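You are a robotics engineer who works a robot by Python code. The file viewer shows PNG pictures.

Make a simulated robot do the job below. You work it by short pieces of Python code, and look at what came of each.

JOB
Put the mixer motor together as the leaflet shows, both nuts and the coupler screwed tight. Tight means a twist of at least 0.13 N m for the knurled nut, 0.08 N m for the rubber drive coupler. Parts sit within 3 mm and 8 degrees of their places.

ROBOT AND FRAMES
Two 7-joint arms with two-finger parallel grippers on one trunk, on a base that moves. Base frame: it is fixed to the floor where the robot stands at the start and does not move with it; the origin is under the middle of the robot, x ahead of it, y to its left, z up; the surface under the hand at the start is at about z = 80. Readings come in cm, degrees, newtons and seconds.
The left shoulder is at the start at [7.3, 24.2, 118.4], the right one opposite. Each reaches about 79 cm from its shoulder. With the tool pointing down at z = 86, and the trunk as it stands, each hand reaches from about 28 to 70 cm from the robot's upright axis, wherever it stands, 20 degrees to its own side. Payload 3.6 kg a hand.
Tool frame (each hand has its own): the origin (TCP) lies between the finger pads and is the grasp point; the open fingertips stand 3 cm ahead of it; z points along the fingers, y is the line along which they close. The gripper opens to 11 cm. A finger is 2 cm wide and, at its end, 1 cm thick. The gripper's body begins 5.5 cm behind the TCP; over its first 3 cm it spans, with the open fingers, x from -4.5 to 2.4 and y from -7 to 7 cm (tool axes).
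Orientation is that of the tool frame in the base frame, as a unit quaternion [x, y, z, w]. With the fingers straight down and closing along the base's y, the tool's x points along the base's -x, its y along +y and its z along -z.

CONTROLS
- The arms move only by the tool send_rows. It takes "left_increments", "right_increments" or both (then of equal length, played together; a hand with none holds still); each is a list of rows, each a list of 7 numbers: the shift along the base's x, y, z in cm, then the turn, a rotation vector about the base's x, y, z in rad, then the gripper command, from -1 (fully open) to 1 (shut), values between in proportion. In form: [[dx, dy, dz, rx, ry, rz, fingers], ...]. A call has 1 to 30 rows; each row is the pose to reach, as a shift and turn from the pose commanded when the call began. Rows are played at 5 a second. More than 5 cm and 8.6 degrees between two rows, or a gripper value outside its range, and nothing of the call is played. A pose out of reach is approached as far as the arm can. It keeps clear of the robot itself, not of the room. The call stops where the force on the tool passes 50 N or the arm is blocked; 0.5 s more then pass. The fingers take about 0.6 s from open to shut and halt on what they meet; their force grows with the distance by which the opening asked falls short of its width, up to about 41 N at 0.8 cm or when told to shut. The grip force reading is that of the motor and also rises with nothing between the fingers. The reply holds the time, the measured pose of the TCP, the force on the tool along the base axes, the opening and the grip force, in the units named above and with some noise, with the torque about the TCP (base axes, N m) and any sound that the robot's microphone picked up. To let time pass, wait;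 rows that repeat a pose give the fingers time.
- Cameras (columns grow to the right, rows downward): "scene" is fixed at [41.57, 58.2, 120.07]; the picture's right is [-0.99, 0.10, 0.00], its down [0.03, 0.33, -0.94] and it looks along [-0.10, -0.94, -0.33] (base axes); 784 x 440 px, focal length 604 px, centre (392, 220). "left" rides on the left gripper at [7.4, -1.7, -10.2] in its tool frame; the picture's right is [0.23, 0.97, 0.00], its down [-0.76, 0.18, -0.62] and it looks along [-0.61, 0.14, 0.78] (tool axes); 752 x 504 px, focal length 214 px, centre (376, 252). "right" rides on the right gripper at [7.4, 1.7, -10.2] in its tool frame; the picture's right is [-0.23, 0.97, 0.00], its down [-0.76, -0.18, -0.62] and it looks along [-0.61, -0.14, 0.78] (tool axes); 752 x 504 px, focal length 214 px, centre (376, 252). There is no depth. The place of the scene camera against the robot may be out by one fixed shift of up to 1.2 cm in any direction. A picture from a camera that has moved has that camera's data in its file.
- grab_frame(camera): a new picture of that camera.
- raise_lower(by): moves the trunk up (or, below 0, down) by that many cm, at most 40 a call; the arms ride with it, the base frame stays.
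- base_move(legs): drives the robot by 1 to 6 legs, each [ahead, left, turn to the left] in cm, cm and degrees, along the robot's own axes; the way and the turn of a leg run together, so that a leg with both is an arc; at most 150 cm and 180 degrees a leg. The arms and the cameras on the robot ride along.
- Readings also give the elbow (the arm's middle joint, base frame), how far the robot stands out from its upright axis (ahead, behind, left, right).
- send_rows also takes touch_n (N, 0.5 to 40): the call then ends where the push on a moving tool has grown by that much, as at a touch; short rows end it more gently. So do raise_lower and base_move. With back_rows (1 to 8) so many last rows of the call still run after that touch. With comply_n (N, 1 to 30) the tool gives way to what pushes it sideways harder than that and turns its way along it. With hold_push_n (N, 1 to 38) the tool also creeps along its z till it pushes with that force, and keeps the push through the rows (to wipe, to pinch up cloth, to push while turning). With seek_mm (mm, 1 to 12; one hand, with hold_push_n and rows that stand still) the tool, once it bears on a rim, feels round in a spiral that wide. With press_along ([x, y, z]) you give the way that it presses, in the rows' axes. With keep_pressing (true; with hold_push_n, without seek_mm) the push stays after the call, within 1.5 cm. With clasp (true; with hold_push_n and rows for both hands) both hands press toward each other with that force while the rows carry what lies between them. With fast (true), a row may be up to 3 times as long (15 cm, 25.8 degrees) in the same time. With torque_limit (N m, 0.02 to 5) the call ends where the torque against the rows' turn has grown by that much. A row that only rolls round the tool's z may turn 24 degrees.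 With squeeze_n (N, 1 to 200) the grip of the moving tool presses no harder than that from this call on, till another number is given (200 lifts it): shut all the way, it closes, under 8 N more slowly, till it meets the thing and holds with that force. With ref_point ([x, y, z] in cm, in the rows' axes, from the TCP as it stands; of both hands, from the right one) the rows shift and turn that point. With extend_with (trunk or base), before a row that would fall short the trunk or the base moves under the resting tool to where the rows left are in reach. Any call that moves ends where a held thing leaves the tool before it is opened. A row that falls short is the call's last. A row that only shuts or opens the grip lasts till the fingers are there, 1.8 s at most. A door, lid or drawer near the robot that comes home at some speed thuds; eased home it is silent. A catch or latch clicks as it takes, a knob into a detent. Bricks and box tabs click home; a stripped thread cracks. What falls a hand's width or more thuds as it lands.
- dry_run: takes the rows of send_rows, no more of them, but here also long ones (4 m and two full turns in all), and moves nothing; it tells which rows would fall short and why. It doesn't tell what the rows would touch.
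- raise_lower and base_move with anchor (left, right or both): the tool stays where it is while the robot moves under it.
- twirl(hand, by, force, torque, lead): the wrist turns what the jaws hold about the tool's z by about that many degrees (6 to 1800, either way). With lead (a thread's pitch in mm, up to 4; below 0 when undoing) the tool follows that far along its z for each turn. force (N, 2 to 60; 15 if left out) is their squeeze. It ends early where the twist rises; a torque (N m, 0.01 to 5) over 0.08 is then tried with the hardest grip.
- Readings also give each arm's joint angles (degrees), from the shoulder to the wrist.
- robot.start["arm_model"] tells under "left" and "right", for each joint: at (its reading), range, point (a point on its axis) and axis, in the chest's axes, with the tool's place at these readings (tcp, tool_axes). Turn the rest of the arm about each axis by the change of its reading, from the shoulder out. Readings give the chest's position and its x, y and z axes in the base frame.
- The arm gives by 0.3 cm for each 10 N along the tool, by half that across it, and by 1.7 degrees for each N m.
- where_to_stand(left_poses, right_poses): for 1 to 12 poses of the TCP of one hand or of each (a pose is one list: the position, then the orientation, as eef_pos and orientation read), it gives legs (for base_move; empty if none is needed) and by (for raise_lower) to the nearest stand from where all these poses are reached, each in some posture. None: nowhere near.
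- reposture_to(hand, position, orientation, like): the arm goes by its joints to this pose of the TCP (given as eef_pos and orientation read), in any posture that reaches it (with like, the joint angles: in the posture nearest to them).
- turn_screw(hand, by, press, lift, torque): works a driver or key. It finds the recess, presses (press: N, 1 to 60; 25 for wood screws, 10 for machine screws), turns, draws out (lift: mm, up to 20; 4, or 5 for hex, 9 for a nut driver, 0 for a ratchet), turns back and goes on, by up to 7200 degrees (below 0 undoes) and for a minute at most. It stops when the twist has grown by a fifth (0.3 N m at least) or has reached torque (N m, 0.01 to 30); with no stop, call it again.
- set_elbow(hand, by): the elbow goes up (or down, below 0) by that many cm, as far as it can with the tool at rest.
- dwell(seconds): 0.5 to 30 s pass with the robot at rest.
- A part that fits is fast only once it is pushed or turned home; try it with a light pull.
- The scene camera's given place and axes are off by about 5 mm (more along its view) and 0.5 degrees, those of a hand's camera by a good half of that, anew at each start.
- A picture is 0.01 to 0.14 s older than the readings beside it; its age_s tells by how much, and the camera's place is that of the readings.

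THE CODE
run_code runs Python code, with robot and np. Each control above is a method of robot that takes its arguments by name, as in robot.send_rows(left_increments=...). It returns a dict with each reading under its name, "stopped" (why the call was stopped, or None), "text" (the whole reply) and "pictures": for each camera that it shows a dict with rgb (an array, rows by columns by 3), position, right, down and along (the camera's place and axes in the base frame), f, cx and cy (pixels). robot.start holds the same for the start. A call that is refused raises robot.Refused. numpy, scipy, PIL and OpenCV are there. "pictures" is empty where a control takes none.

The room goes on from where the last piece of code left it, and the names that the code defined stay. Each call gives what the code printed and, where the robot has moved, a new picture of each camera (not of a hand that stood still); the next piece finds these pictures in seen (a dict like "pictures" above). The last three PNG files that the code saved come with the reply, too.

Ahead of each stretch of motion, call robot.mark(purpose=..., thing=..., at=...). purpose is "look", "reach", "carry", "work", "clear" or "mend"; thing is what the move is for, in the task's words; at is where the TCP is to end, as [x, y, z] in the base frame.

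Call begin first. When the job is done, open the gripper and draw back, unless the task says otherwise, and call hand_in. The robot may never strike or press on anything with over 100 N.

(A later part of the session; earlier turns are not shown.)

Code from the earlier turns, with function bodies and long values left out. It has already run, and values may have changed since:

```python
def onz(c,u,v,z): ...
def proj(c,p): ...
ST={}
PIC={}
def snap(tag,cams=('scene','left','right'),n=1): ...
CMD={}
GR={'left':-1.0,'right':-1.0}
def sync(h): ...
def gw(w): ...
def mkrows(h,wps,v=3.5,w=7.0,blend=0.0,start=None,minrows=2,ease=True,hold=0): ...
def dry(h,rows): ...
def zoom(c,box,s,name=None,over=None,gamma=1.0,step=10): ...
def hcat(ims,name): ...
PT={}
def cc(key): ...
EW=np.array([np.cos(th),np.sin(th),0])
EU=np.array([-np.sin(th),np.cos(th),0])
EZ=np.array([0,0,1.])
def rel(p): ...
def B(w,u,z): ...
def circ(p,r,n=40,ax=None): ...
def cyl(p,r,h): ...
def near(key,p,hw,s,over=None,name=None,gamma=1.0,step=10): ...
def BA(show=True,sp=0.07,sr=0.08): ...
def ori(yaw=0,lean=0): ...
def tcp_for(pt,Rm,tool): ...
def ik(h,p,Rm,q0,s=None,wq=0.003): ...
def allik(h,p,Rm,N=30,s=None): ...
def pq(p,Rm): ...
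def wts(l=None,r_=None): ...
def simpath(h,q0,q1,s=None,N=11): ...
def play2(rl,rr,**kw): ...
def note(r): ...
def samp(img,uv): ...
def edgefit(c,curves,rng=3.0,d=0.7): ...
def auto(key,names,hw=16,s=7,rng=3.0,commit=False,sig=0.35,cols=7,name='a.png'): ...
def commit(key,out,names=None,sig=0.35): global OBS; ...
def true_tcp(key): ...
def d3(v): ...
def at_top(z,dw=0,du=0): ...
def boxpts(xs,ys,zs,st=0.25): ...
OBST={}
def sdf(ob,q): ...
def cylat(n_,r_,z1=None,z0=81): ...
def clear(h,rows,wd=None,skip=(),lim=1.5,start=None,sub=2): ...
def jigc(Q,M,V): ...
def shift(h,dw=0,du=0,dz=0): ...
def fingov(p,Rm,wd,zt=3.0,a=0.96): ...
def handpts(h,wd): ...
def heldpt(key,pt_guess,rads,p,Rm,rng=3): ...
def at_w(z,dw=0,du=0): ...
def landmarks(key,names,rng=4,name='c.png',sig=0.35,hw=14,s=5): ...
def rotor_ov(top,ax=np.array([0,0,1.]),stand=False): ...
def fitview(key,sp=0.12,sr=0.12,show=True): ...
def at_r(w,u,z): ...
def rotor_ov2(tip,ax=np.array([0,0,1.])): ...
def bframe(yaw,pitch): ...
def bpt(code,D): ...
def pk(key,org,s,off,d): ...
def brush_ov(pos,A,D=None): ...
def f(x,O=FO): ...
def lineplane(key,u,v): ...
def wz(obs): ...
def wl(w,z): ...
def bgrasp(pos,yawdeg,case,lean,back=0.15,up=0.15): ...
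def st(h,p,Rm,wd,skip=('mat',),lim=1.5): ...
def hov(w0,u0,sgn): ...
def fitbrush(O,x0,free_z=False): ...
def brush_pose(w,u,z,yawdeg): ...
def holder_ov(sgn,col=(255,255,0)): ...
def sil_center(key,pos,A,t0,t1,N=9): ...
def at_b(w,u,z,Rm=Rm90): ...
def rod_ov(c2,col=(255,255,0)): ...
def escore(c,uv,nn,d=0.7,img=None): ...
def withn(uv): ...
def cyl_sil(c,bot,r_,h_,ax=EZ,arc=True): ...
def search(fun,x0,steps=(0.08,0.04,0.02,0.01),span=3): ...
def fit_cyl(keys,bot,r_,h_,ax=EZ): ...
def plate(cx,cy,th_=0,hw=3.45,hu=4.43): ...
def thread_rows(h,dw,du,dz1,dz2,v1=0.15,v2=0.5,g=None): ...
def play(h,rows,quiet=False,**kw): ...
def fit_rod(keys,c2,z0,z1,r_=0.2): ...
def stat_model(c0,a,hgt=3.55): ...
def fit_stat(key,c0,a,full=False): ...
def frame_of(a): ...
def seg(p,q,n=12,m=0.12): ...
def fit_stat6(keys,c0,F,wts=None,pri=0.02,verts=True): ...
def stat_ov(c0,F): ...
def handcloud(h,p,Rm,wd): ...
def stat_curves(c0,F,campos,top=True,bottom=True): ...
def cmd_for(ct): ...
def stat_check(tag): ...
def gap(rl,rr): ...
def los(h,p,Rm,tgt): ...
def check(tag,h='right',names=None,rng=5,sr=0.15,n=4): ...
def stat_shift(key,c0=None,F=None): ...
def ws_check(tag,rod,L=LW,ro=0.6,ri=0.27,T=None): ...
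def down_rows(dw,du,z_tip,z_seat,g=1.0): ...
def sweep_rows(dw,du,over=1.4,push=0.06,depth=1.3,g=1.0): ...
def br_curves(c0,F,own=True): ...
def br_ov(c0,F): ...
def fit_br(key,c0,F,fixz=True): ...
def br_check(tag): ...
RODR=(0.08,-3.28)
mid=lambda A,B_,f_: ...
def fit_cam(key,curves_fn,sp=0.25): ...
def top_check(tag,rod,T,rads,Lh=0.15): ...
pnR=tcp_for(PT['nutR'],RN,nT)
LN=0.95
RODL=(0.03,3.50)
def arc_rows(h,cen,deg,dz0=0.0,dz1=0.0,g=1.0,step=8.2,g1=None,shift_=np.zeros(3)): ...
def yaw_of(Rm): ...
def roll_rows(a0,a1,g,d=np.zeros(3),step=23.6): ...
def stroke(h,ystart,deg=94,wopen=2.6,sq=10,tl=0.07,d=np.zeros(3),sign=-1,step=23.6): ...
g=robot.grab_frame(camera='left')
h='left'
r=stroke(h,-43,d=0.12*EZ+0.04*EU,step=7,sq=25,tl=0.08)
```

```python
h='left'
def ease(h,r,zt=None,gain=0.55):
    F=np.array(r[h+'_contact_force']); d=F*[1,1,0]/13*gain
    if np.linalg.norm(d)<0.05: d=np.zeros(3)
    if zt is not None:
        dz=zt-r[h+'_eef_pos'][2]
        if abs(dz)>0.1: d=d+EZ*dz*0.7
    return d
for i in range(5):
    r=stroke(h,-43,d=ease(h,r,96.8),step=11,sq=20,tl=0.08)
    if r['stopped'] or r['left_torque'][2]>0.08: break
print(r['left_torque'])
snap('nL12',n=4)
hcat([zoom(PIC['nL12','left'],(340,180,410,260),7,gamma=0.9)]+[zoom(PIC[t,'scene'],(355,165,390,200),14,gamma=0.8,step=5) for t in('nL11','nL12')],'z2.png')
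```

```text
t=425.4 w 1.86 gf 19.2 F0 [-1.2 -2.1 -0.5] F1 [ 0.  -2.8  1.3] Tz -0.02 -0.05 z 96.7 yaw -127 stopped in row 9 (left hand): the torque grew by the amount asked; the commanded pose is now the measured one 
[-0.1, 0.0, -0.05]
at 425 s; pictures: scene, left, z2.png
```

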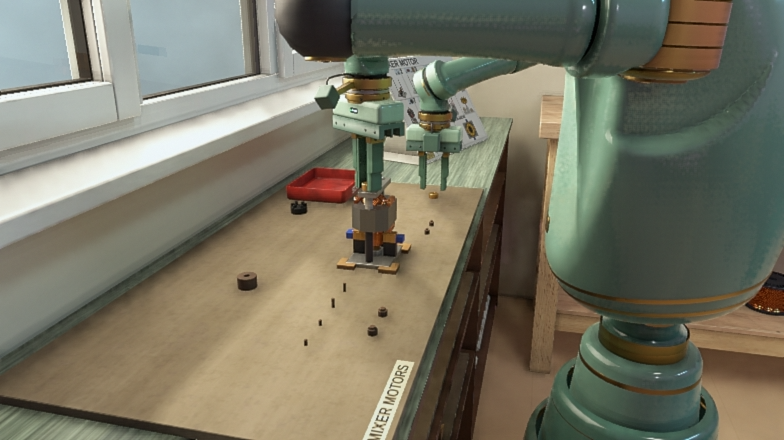

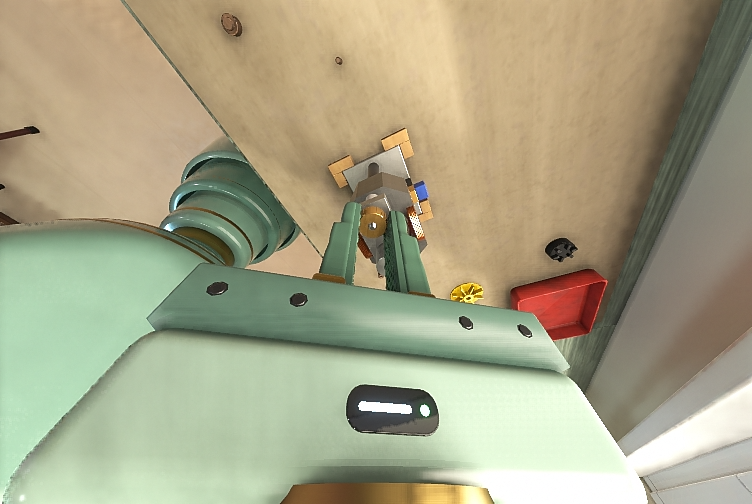

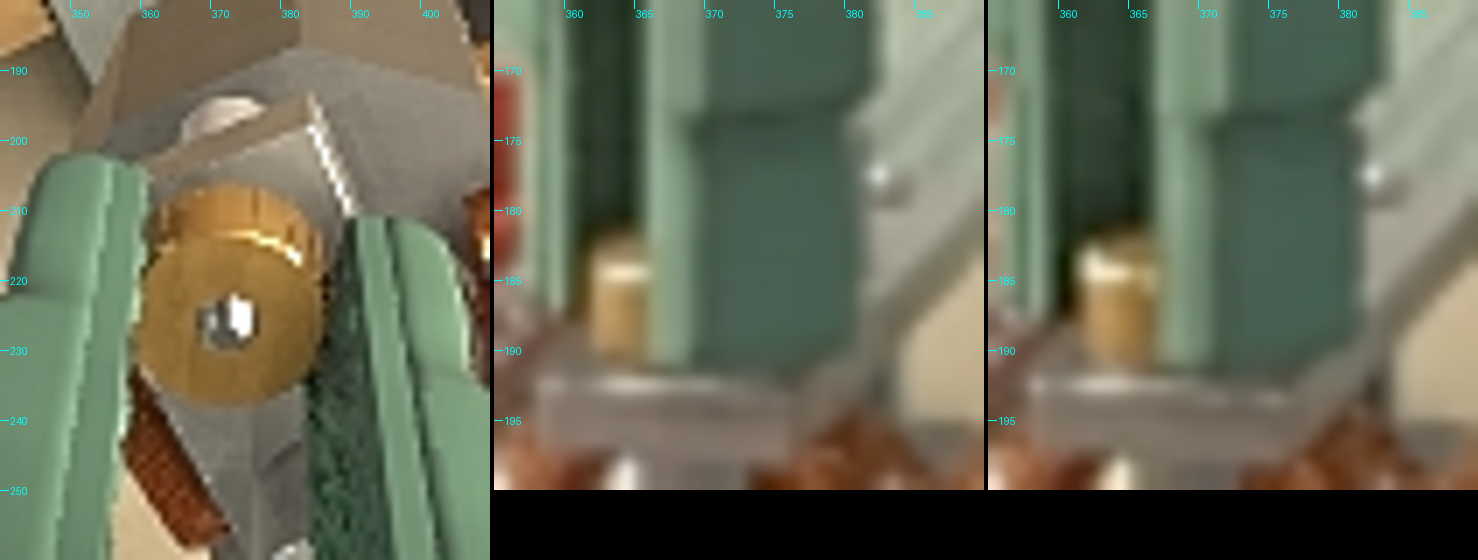

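```python
h='left'
y=yaw_of(CMD[h][1]); g=gw(2.6); d=0.05*EZ
r=play(h,[[0,0,0,0,0,0,g],[*d,0,0,0,g]]+roll_rows(0,-50-y,g,d))
t0=ST['clock']
r=note(robot.twirl(hand=h,by=80,force=20,torque=0.2,lead=0.8)); sync(h); GR[h]=gw(r['left_gripper_width'])
print('\n'.join(l for l in r['text'].split('\n') if not l.startswith(('right','chest','trunk','robot','stands')))); print('yaw',yaw_of(CMD[h][1]),'dt',r['clock']-t0)
snap('nL13',n=4)
hcat([zoom(PIC['nL13','left'],(340,180,410,260),7,gamma=0.9)]+[zoom(PIC[t,'scene'],(355,165,390,200),14,gamma=0.8,step=5) for t in('nL12','nL13')],'z2.png')
```

```text
t=427.3 left pos [36.37, -28.1, 96.75] F [0.9, 0.3, 0.5] T [-0.05, -0.01, 0.04] w 2.55 gf 0.0 | stopped: None | left joints allow a turn about the tool's z of: [270.0, -150.0]
clock: 435.1
left_eef_pos: [36.23, -28.22, 96.95]
left_orientation: [0.965, 0.263, 0.0, 0.0]
left_contact_force: [0.5, 0.4, -0.4]
left_mean force: [0.28, 0.16, -0.36]
left_torque: [-0.02, 0.01, 0.0]
left_gripper_width: 3.01
left_gripper_force: 0.0
left_joint angles: [103.2, 20.4, -99.4, 108.3, 121.4, -97.5, -12.8]
left_elbow: [41.52, -0.08, 120.05]
fingers rolled: 80.0
strokes: 2
yaw -129.93594404841588 dt 7.800000000000011
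at 435 s; pictures: scene, left, z2.png
```

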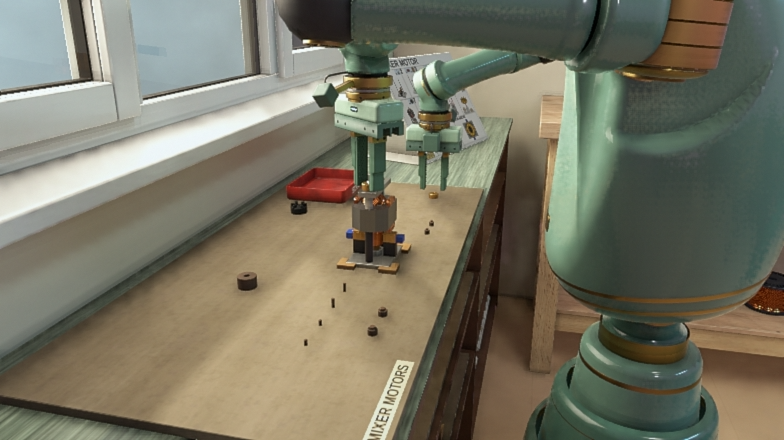

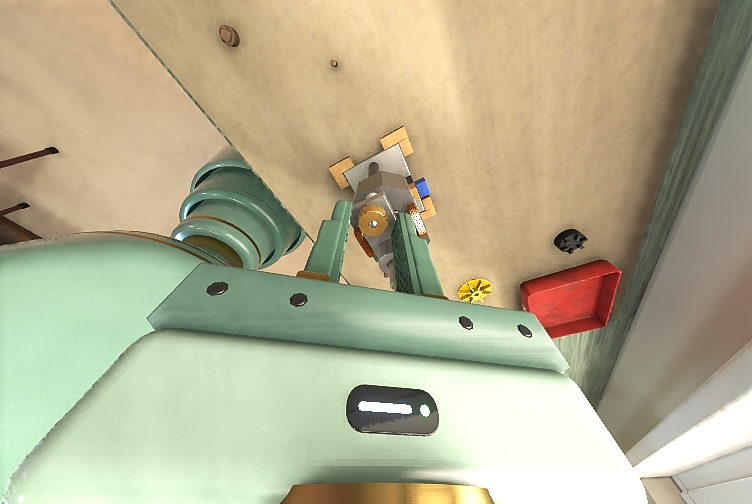

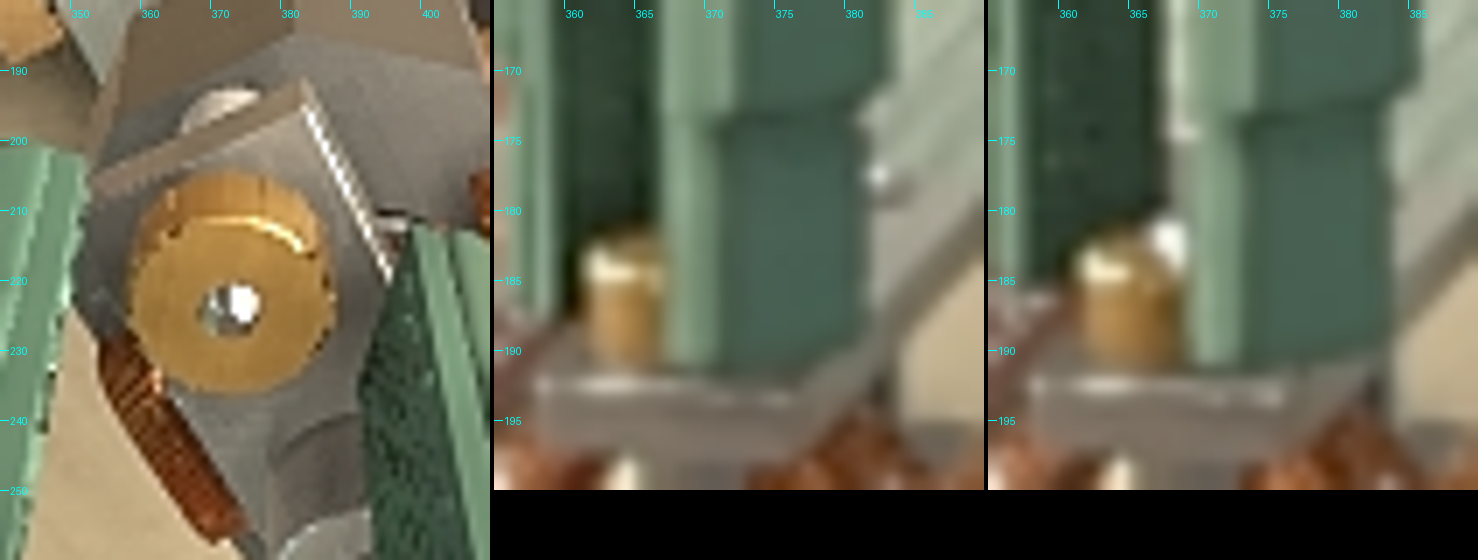

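```python
h='left'
ims=[]
for t,zt in(('nL5',94.68),('nL9',94.42),('nL13',94.36)):
    ims.append(near((t,'scene'),B(*RODL,94),(16,16),16,cyl(B(0.07,3.5,zt),0.97,0.95),gamma=0.8,step=5))
hcat(ims,'z.png')
r=stroke(h,-43,d=-0.1*EZ,step=8,sq=30,tl=0.12)
print(r['left_torque'])
if not r['stopped']:
    r=stroke(h,-43,d=ease(h,r,96.8),step=8,sq=30,tl=0.12); print(r['left_torque'])
snap('nL14',n=4)
hcat([zoom(PIC['nL14','left'],(340,180,410,260),7,gamma=0.9)]+[zoom(PIC[t,'scene'],(355,165,390,200),14,gamma=0.8,step=5) for t in('nL13','nL14')],'z2.png')
```

```text
t=439.2 w 1.89 gf 23.2 F0 [ 0.1 -2.   0.4] F1 [-1.2  0.2  1.2] Tz 0.04 -0.08 z 96.82 yaw -69 stopped in row 5 (left hand): the torque grew by the amount asked; the commanded pose is now the measured one 
[0.03, 0.03, -0.08]
at 439 s; pictures: scene, left, z.png, z2.png
```

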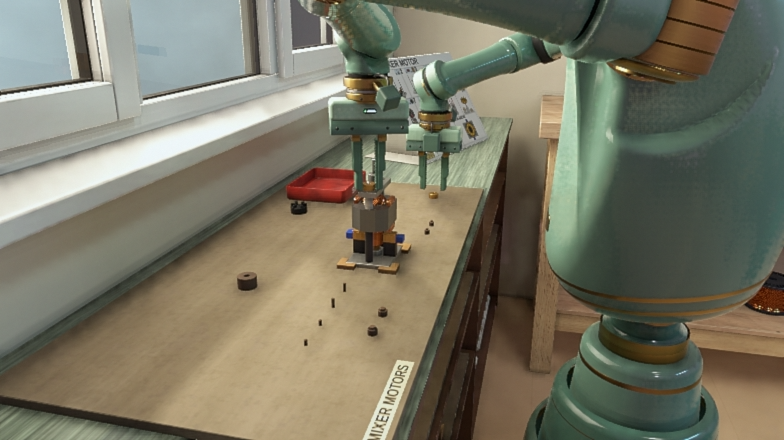

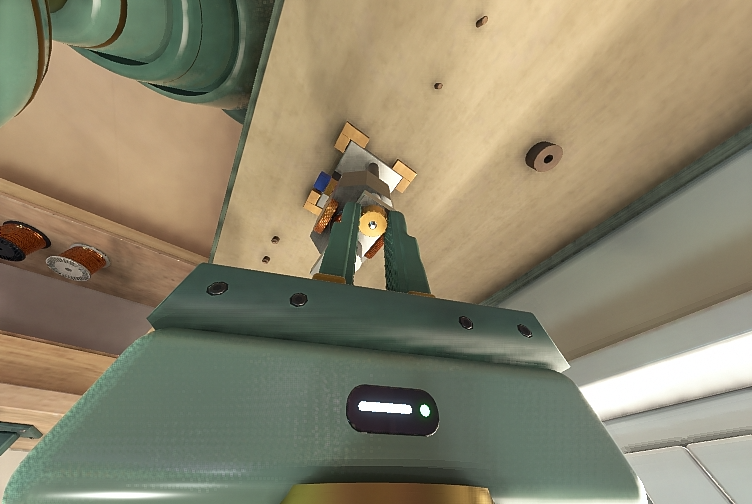

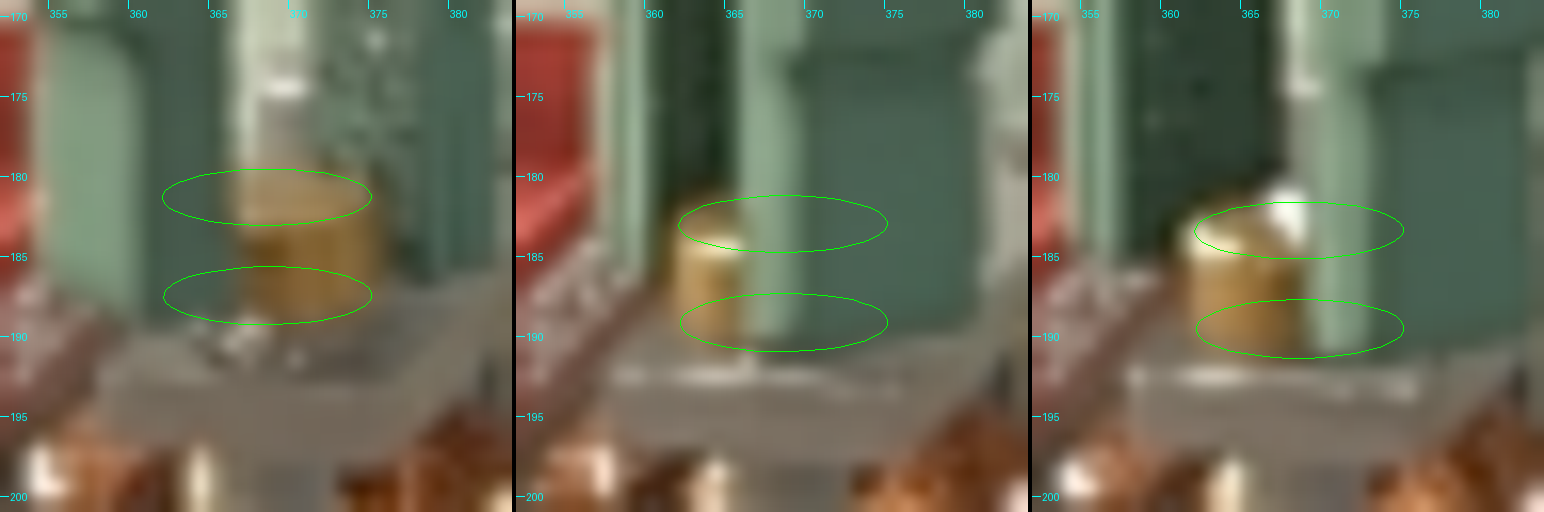

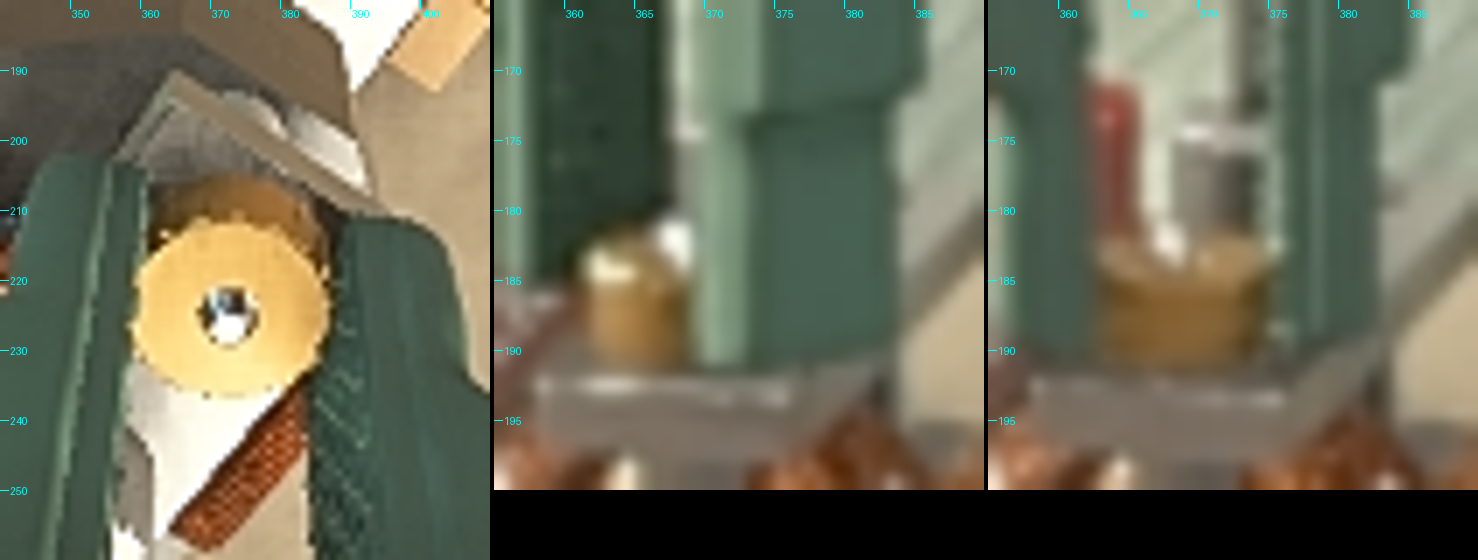

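```python
h='left'
log=[]
for i in range(14):
    rows=[[0,0,0,*(EZ*np.radians(-a)),1] for a in(0.7,1.4,2.0)]
    r=play(h,rows,quiet=True,torque_limit=0.3)
    tz=r['left_torque'][2]; q_=r['left_joint angles'][6]; log.append(tz)
    print('t=%.1f'%r['clock'],'yaw %.1f'%yaw_of(CMD[h][1]),'j7',q_,'Tz',tz,'F',d3(np.array(r['left_contact_force'])).round(1),'gf',r['left_gripper_force'],r['stopped'],r.get('heard',''))
    if r['stopped'] or abs(tz)>0.24 or (len(log)>1 and abs(np.mean(log[-2:]))>0.19): break
```

```text
t=440.0 yaw -70.9 j7 42.0 Tz 0.17 F [0.5 0.2 0.2] gf 22.9 None 
t=441.0 yaw -72.9 j7 39.4 Tz 0.05 F [-0.4  2.2  1.7] gf 23.0 None 
t=441.8 yaw -74.9 j7 37.7 Tz 0.06 F [0.  0.8 0.1] gf 22.7 None 
t=442.7 yaw -76.9 j7 36.2 Tz 0.1 F [ 1.5 -1.7  0.7] gf 23.3 None 
t=443.6 yaw -78.9 j7 34.2 Tz 0.16 F [-1.1 -0.3 -0.4] gf 23.7 None 
t=444.4 yaw -80.9 j7 32.6 Tz 0.12 F [-1.6 -0.3  1.1] gf 24.1 None 
t=445.2 yaw -82.9 j7 30.8 Tz 0.1 F [ 1.9 -0.9 -0.6] gf 23.8 None 
t=446.1 yaw -84.9 j7 28.5 Tz 0.11 F [-1.9  0.4  1.4] gf 23.6 None 
t=446.9 yaw -86.9 j7 27.2 Tz 0.1 F [1.4 0.5 0.1] gf 23.7 None 
t=447.8 yaw -88.9 j7 25.2 Tz 0.09 F [1.4 0.7 0.8] gf 23.9 None 
t=448.7 yaw -90.9 j7 23.1 Tz 0.06 F [ 0.7 -1.9  1. ] gf 23.1 None 
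t=449.5 yaw -92.9 j7 21.6 Tz 0.05 F [-0.1 -3.2 -0.2] gf 22.5 None 
t=450.5 yaw -94.9 j7 19.7 Tz 0.04 F [-1.3  1.7  0.9] gf 22.9 None 
t=451.3 yaw -96.9 j7 17.9 Tz 0.1 F [-0.9  0.1  1.5] gf 23.6 None
at 451 s; pictures: scene, left
```

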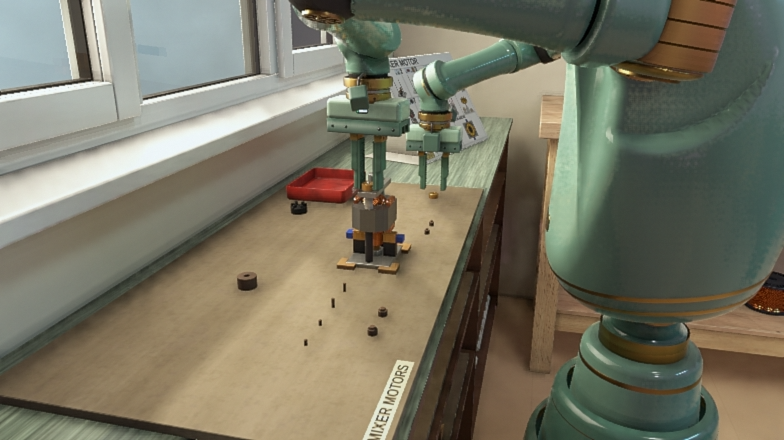

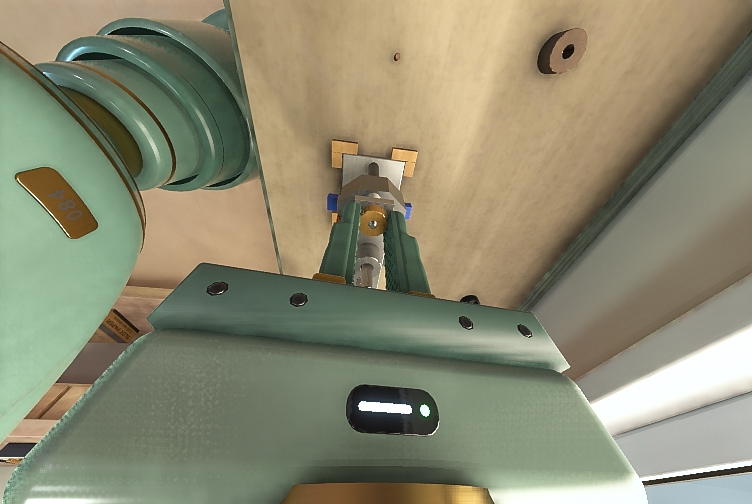

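```python
h='left'
snap('nL15',n=6,cams=('left',))
r=play(h,[[0,0,0,0,0,0,1]]*2,squeeze_n=200)
log=[]
for i in range(6):
    rows=[[0,0,0,*(EZ*np.radians(-a)),1] for a in(1.3,2.6,4.0,5.3)]
    r=play(h,rows,quiet=True,torque_limit=0.35)
    tz=r['left_torque'][2]; q_=r['left_joint angles'][6]; log.append(tz)
    print('t=%.1f'%r['clock'],'yaw %.1f'%yaw_of(CMD[h][1]),'j7',q_,'Tz',tz,'F',d3(np.array(r['left_contact_force'])).round(1),'gf',r['left_gripper_force'],'w',r['left_gripper_width'],r['stopped'],r.get('heard',''))
    if r['stopped'] or abs(tz)>0.26 or (len(log)>1 and abs(np.mean(log[-2:]))>0.2): break
snap('nL16',n=6,cams=('left',))
hcat([zoom(PIC[t,'left'],(352,200,394,242),13,gamma=1.0) for t in('nL14','nL15','nL16')],'z2.png')
```

```text
t=451.7 left pos [36.31, -28.27, 96.83] F [-2.2, -1.1, 1.3] T [-0.09, -0.01, 0.14] w 1.82 gf 40.8 | stopped: None | left joints allow a turn about the tool's z of: [230.0, -200.0]
t=452.8 yaw -102.2 j7 13.4 Tz 0.24 F [-0.9 -2.9  0.7] gf 41.1 w 1.82 None 
t=453.8 yaw -107.5 j7 8.4 Tz 0.25 F [-1.7 -3.6  2.1] gf 41.3 w 1.82 None
at 454 s; pictures: scene, left, z2.png
```

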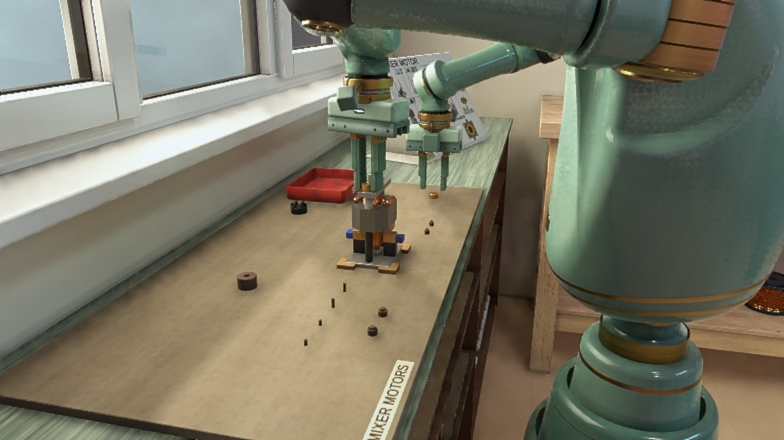

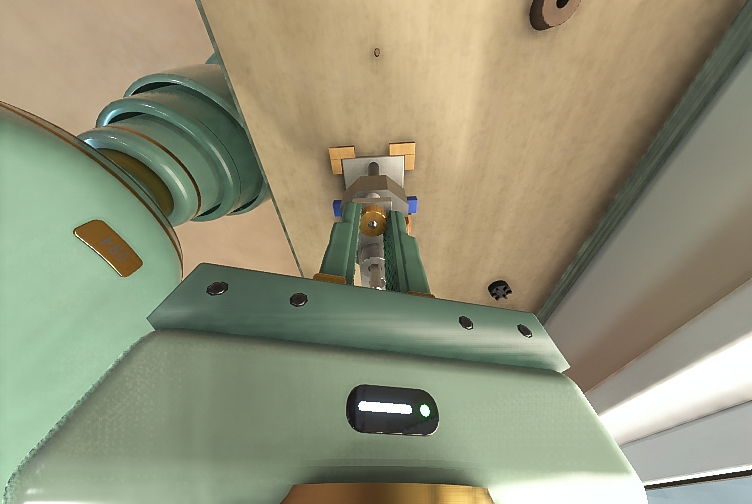

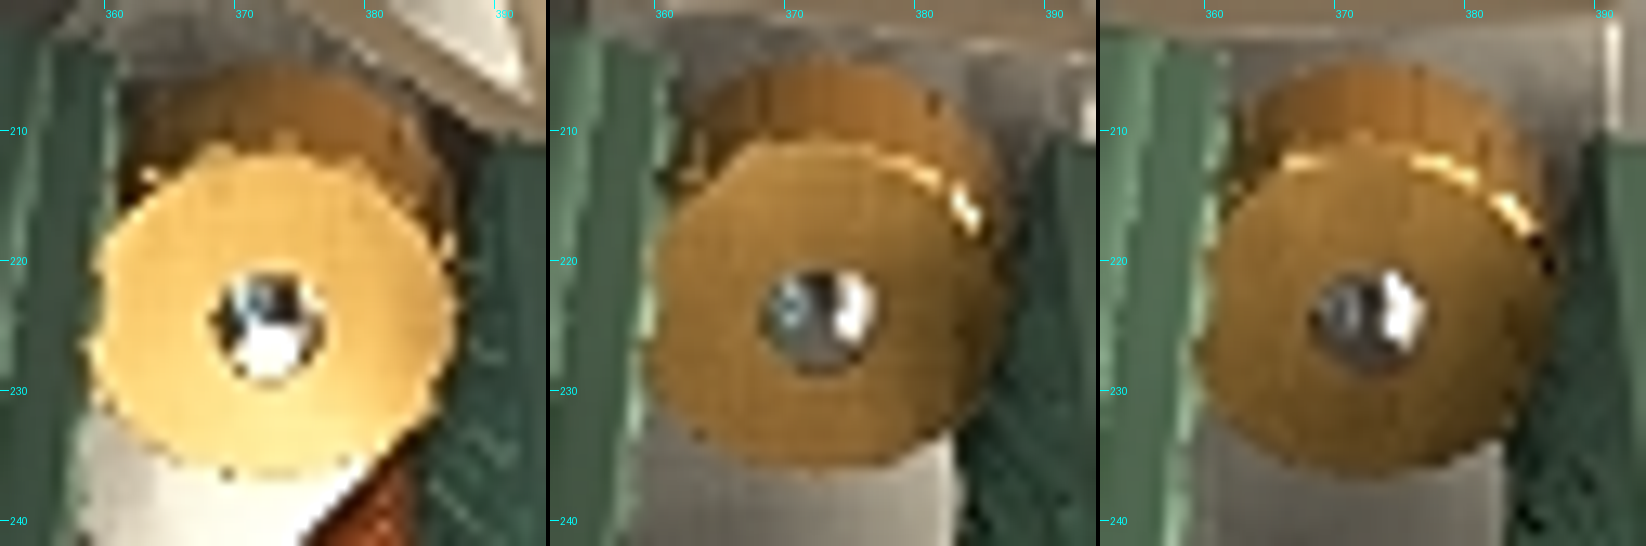

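```python
h='left'
g1=gw(2.7)
robot.mark(purpose='clear',thing='first knurled nut',at=B(7,20,97.5).tolist())
r=play(h,[[0,0,0,0,0,0,g1]]*2); sync(h)
p0,R0=CMD[h]
OBST['nutLP']=('cyl',*RODL,1.0,93.3,94.4)
rl=mkrows(h,[(p0+EZ*2.5,R0,g1),(B(2,9,100),ori(-88,0),gw(3)),(B(7,20,97.5),ori(-52,0),gw(3))],v=2.6,blend=0.7)
print(clear(h,rl)); print(dry(h,rl))
r=play(h,rl)
h='right'
snap('nR1',n=4); k=('nR1',h); p,Rm=true_tcp(k)
q,tq=heldpt(k,PT['nutR'],(0.97,0.27),p,Rm,rng=6); print(rel(q),tq)
d=Rm@(tq-np.array([0.0,-0.05,2.42])); print(d3(d)); assert np.linalg.norm(d[:2])<0.4
robot.mark(purpose='reach',thing='second knurled nut',at=pnR.tolist())
r=play(h,mkrows(h,[(CMD[h][0]+d,None,gw(2.8))],v=0.7,hold=1),touch_n=4)
r=play(h,[[0,0,0,0,0,0,1]]*3,squeeze_n=20)
snap('nR2',n=6); k=('nR2',h); p,Rm=true_tcp(k)
q,tq=heldpt(k,p+Rm@np.array([0,-0.05,2.42]),(0.97,0.27),p,Rm); print(rel(q),tq,rel(p))
hcat([near(k,q,25,11,cyl(q,0.97,0.95)+[circ(q,0.27)],gamma=0.8),near(('nR2','scene'),B(0,0,93),(25,27),10),near(('nR2','left'),B(0,0,93),(55,55),5)],'z.png')
```

```text
t=454.6 left pos [36.35, -28.25, 96.78] F [0.4, -0.2, -0.1] T [-0.01, -0.03, 0.04] w 2.71 gf 0.0 | stopped: None | left joints allow a turn about the tool's z of: [210.0, -210.0]
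[(0.11, ('bridge', 'tip'), 0.0), (0.34, ('nutLP', 'tip'), 0.5), (0.91, ('bossP', 'tip'), 0.5), (1.05, ('rodL', 'tip'), 0.0), (1.19, ('bossP', 'fing'), 0.0), (1.19, ('wsL', 'tip'), 0.0)]
every row is in reach
t=457.1 left pos [48.46, -14.85, 97.74] F [-0.6, 0.4, -0.7] T [0.03, 0.01, -0.01] w 2.96 gf 0.1 | stopped: None | left joints allow a turn about the tool's z of: [240.0, -160.0]
[ -3.369 -34.767  81.963] [-0.162  0.103  4.235]
[-0.163  0.158 -1.814]
t=458.6 right pos [20.29, -63.28, 84.24] F [-0.4, 1.0, 0.7] T [0.02, 0.04, 0.04] w 2.88 gf 0.0 | stopped: None | right joints allow a turn about the tool's z of: [180.0, -150.0]
t=459.8 right pos [20.29, -63.39, 84.22] F [0.5, -0.8, 0.0] T [-0.03, -0.03, 0.03] w 1.85 gf 18.0 | stopped: None | right joints allow a turn about the tool's z of: [180.0, -150.0]
[ -3.294 -34.962  81.997] [-0.022 -0.062  2.42 ] [ -3.334 -34.981  84.417]
at 460 s; pictures: scene, right, left, z.png
```

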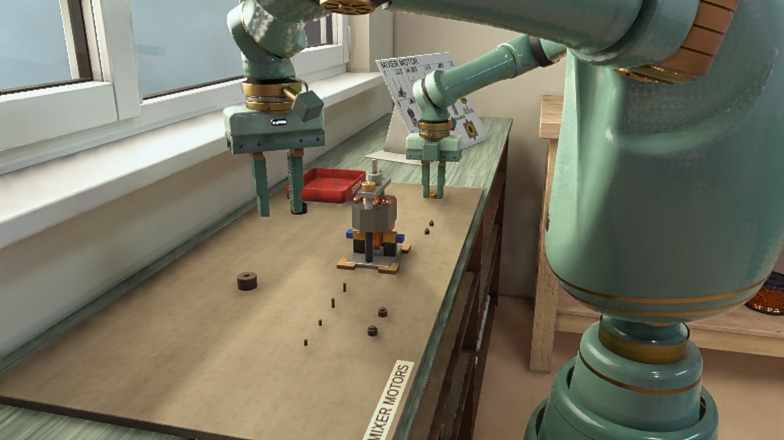

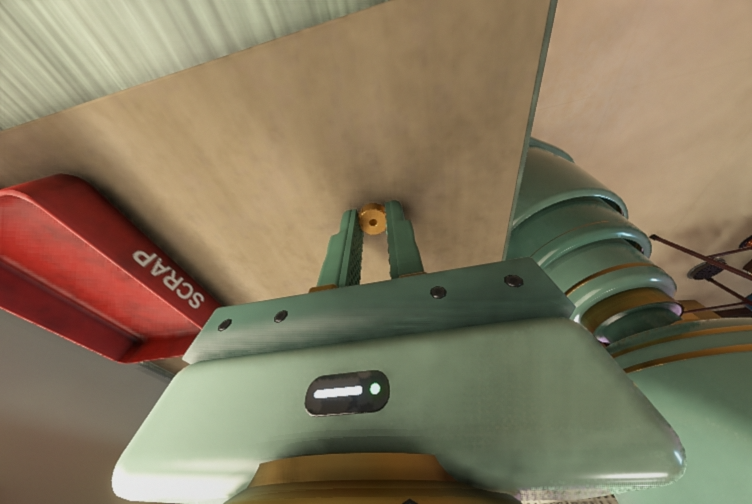

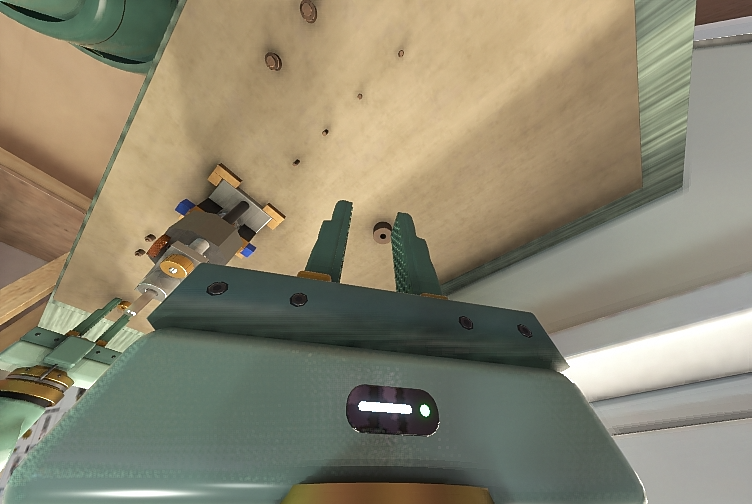

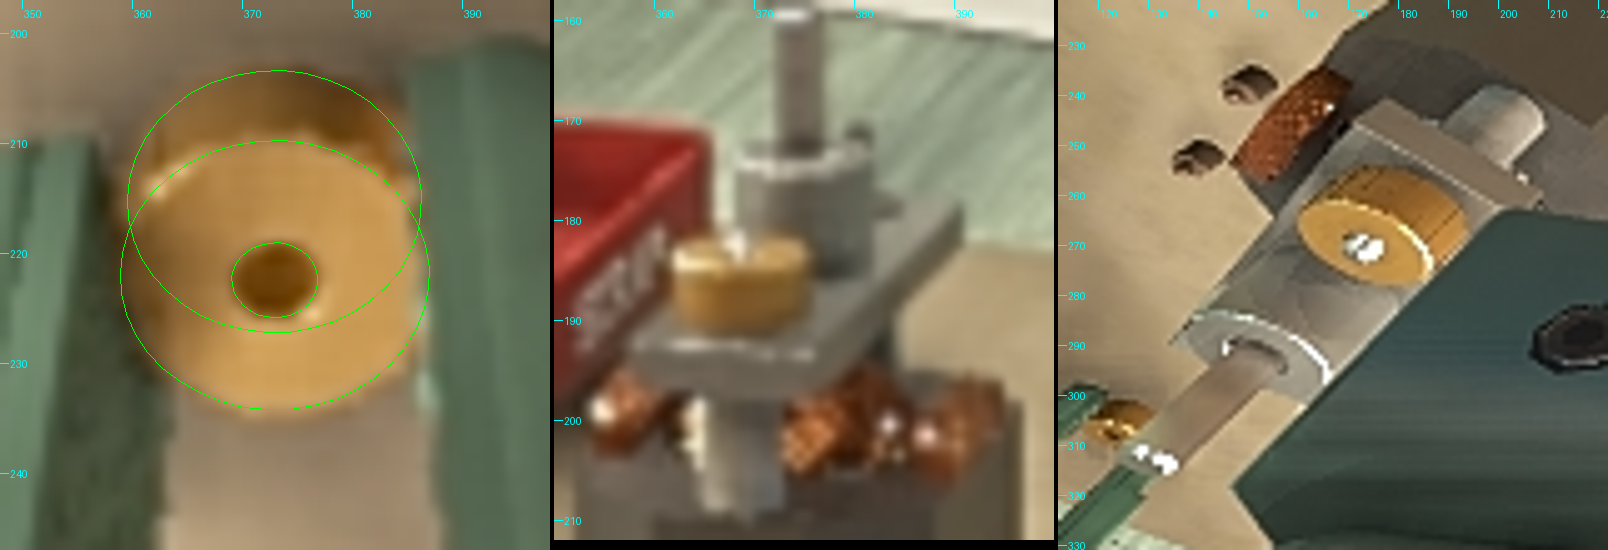

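```python
h='right'
nT=np.array([-0.02,-0.06,2.42]); del OBST['nutR']
Rn0=ori(134,0)
tgt=tcp_for(B(*RODR,94.62+0.6+LN),Rn0,nT)-(-0.03*EW-0.12*EU+0.0*EZ)
p0,R0=CMD[h]; w_,u_,z_=rel(tgt)
rows=mkrows(h,[(p0+EZ*2.5,R0,1),(B(-1.5,-14,93),ori(115,0),1),(B(w_-0.4,u_-3.6,z_+0.6),ori(130,0),1),(tgt+EZ*0.6,Rn0,1),(tgt,Rn0,1)],v=2.2,blend=0.9,hold=3)
cl=clear(h,rows,wd=1.9); print(len(rows),cl); dr=dry(h,rows); print(dr); assert 'every row' in dr and all(c_[0]>0.25 or c_[2]<1.5 for c_ in cl)
robot.mark(purpose='carry',thing='second knurled nut onto the right tie rod',at=tcp_for(B(*RODR,93.75+LN),Rn0,nT).tolist())
r=play(h,rows)
if not r['stopped']: k,p,Rm,q=top_check('nR3',RODR,nT,(0.97,0.27),Lh=LN)
```

```text
23 [(0.15, ('mat', 'tip'), 0.0), (0.37, ('bossP', 'tip'), 20.0), (0.93, ('shaft', 'tip'), 20.0), (1.04, ('rodR', 'tip'), 23.0), (1.06, ('shaft', 'fing'), 20.0)]
every row is in reach
t=464.4 right pos [34.23, -34.86, 98.54] F [-0.6, -0.4, -0.2] T [0.0, 0.01, 0.01] w 1.85 gf 18.2 | stopped: None | right joints allow a turn about the tool's z of: [240.0, -190.0]
camera shift [ 0.16 -0.09 -0.09]
tcp [ 0.38 -3.39 98.59] bias [ 0.302 -0.173 -0.   ]
held top [ 0.369 -3.339 96.169] [-0.048 -0.045  2.42 ] to go [-0.289  0.059]
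at 464 s; pictures: scene, right, z.png
```

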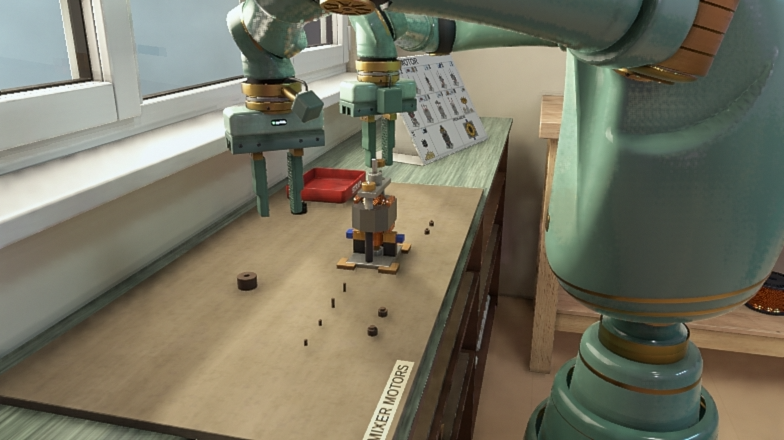

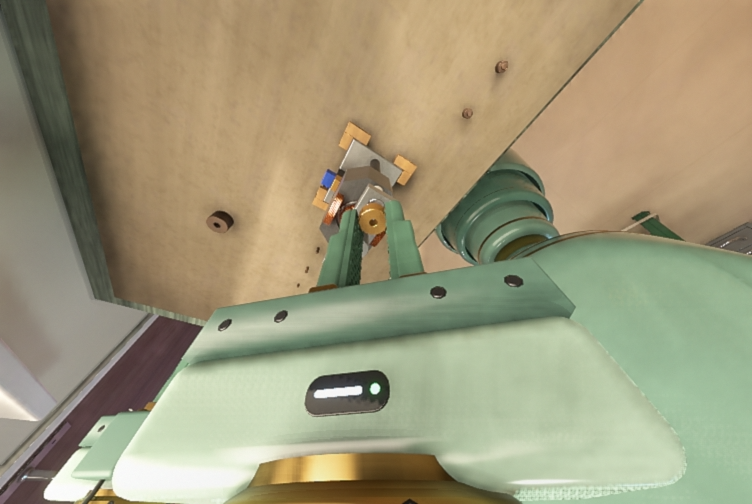

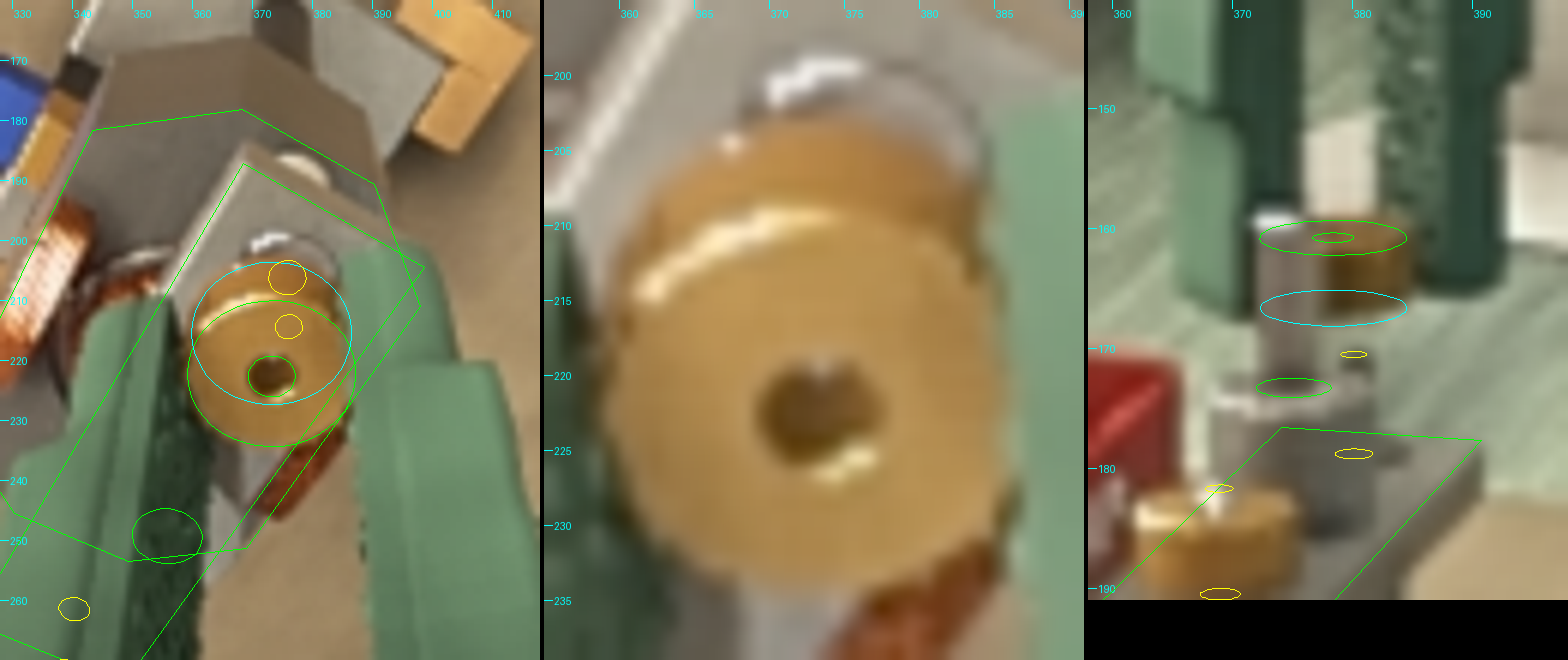

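```python
c=cc(k); xh=Rm[:,0]*[1,1,0]
g=B(*RODR,93.41); best=None
a=np.linspace(-1.25,1.25,25); arc=lambda c0,r_:c0+r_*(np.cos(a)[:,None]*xh+np.sin(a)[:,None]*np.cross(EZ,xh))
sh=edgefit(c,[arc(g,0.75)],3); wq=onz(c,*(proj(c,g)+sh),93.41); print('washer',rel(wq),'nut',rel(q),d3(wq-q))
dw,du=d3(wq-q)[:2]; dw=(dw-0.25)/2; print(dw,du)
assert abs(dw+0.25)<0.1 and abs(du)<0.2
z_start=rel(CMD[h][0])[2]; m0=ST['right_eef_pos'][2]
zs=[0,0,-0.15,-0.3,-0.42,-0.52,-0.62,-0.72,-0.85,-1.0,-1.2,-1.35,-1.45,-1.55,-1.65,-1.75,-1.85]
rows=[[*(dw*EW+du*EU+z*EZ),0,0,0,1] for z in zs]
r=play(h,rows,touch_n=3)
print(rel(CMD[h][0]), rel(CMD[h][0])[2]-z_start, r['right_eef_pos'][2]-m0)
k,p,Rm,q=top_check('nR4',RODR,nT,(0.97,0.27),Lh=LN)
```

```text
washer [ 0.08 -3.28 93.41] nut [ 0.369 -3.339 96.169] [-0.289  0.059 -2.759]
-0.26932312788820895 0.058690223705001425
t=467.9 right pos [33.84, -34.68, 97.03] F [-1.9, -0.6, 0.7] T [0.0, 0.04, 0.0] w 1.85 gf 18.0 | stopped: stopped in row 15 (right hand): the force on the tool changed by as much as was asked; the commanded pose now lies on the row's line, as far along as the tool got | right joints allow a turn about the tool's z of: [240.0, -190.0] / stopped in row 15 (right hand): the force on the tool changed by as much as was asked; the commanded pose now lies on the row's line, as far along as the tool got
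[ 0.01  -3.135 97.107] -1.4827923583560505 -1.5100000000000051
camera shift [ 0.02 -0.15  0.  ]
tcp [ 0.03 -3.29 97.11] bias [ 0.02 -0.15  0.  ]
held top [ 0.06  -3.271 94.687] [ 0.009 -0.046  2.42 ] to go [ 0.02  -0.009]
at 468 s; pictures: scene, right, z.png
```

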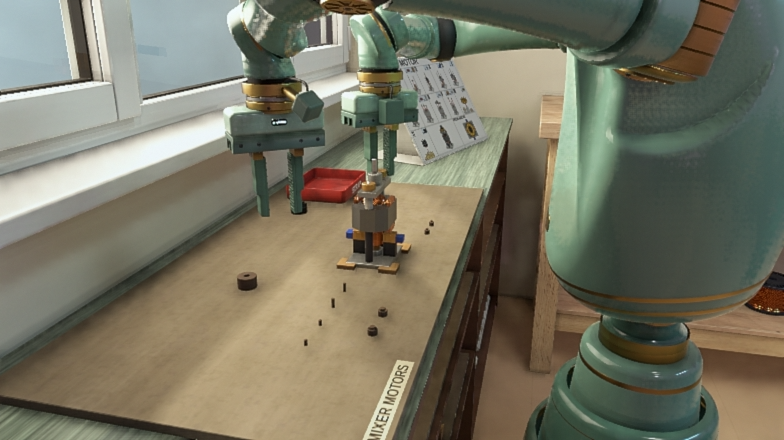

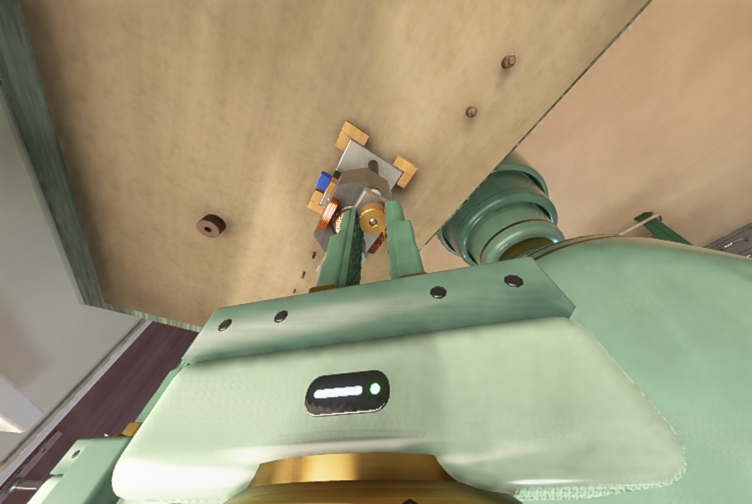

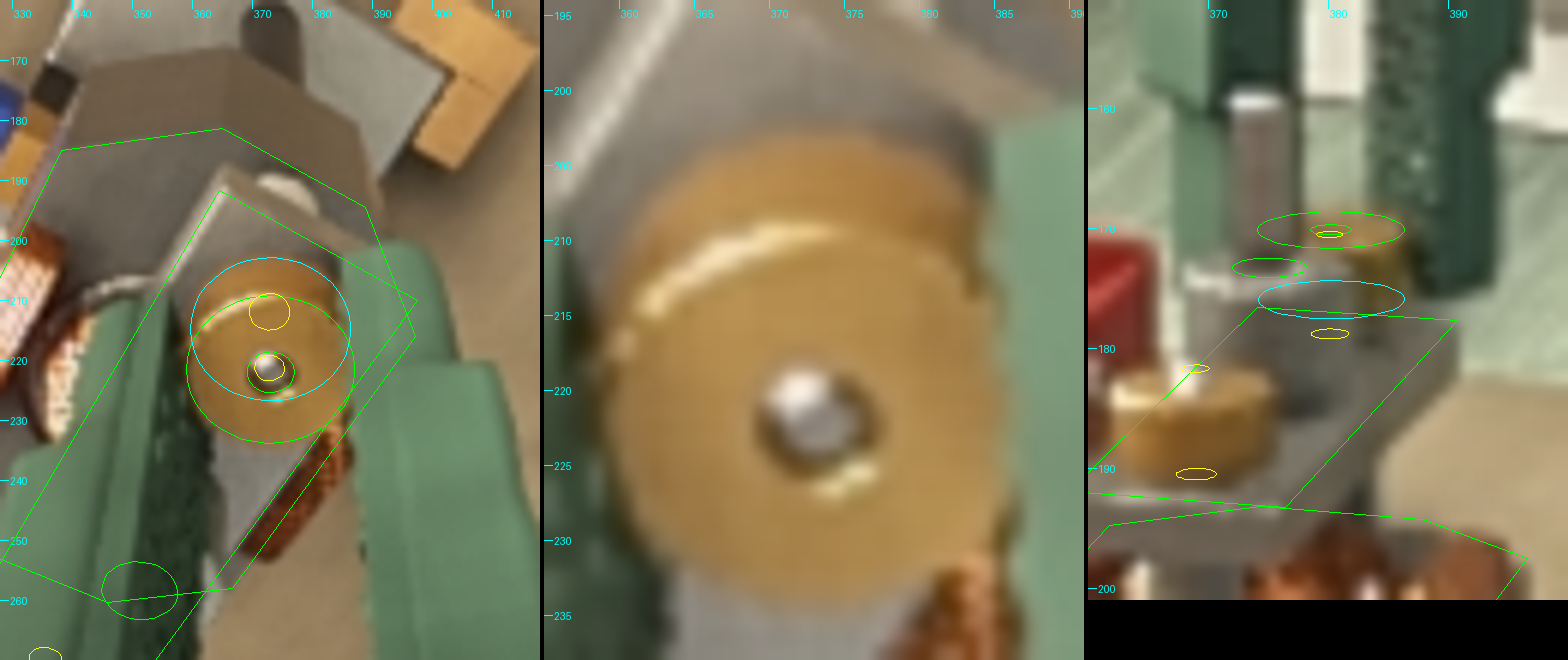

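```python
h='right'
robot.mark(purpose='work',thing='second knurled nut: screw it tight',at=(CMD[h][0]-EZ*0.25).tolist())
d=-0.07*EZ-0.06*EW-0.03*EU
r=play(h,[[*d,0,0,0,1]]+roll_rows(0,-91,1,d,step=16),torque_limit=0.12)
for i in range(5):
    if r['stopped']: break
    r=stroke(h,137,d=ease(h,r,96.8),sq=12,tl=0.12)
snap('nR5',n=4)
hcat([zoom(PIC['nR5',h],(340,180,410,260),7,gamma=0.9)]+[zoom(PIC[t,'scene'],(362,158,397,193),14,gamma=0.8,step=5) for t in('nR4','nR5')],'z2.png')
```

```text
t=469.7 right pos [34.0, -34.68, 96.94] F [4.3, -0.5, 1.9] T [-0.04, -0.14, 0.02] w 1.85 gf 18.2 | stopped: None | right joints allow a turn about the tool's z of: [150.0, -280.0]
t=474.1 w 1.91 gf 8.0 F0 [-0.1 -2.3 -0.2] F1 [-0.9 -2.5  0.3] Tz 0.01 0.0 z 96.9 yaw 43 None 
t=478.6 w 1.87 gf 8.5 F0 [ 3.1  2.1 -0.6] F1 [-0.3  1.7  0.4] Tz -0.03 -0.01 z 96.78 yaw 43 None 
t=482.4 w 1.93 gf 8.2 F0 [ 0.1  1.4 -0.2] F1 [2.1 2.1 0.2] Tz 0.08 0.02 z 96.59 yaw 43 None 
t=486.4 w 1.87 gf 7.8 F0 [-2.8 -1.2  0.9] F1 [ 1.8 -0.7  0.2] Tz -0.02 0.02 z 96.92 yaw 43 None 
t=490.2 w 1.94 gf 7.0 F0 [-1.9 -0.9  0.7] F1 [-1.4 -0.7 -1. ] Tz 0.04 -0.02 z 96.87 yaw 43 None
at 490 s; pictures: scene, right, z2.png
```

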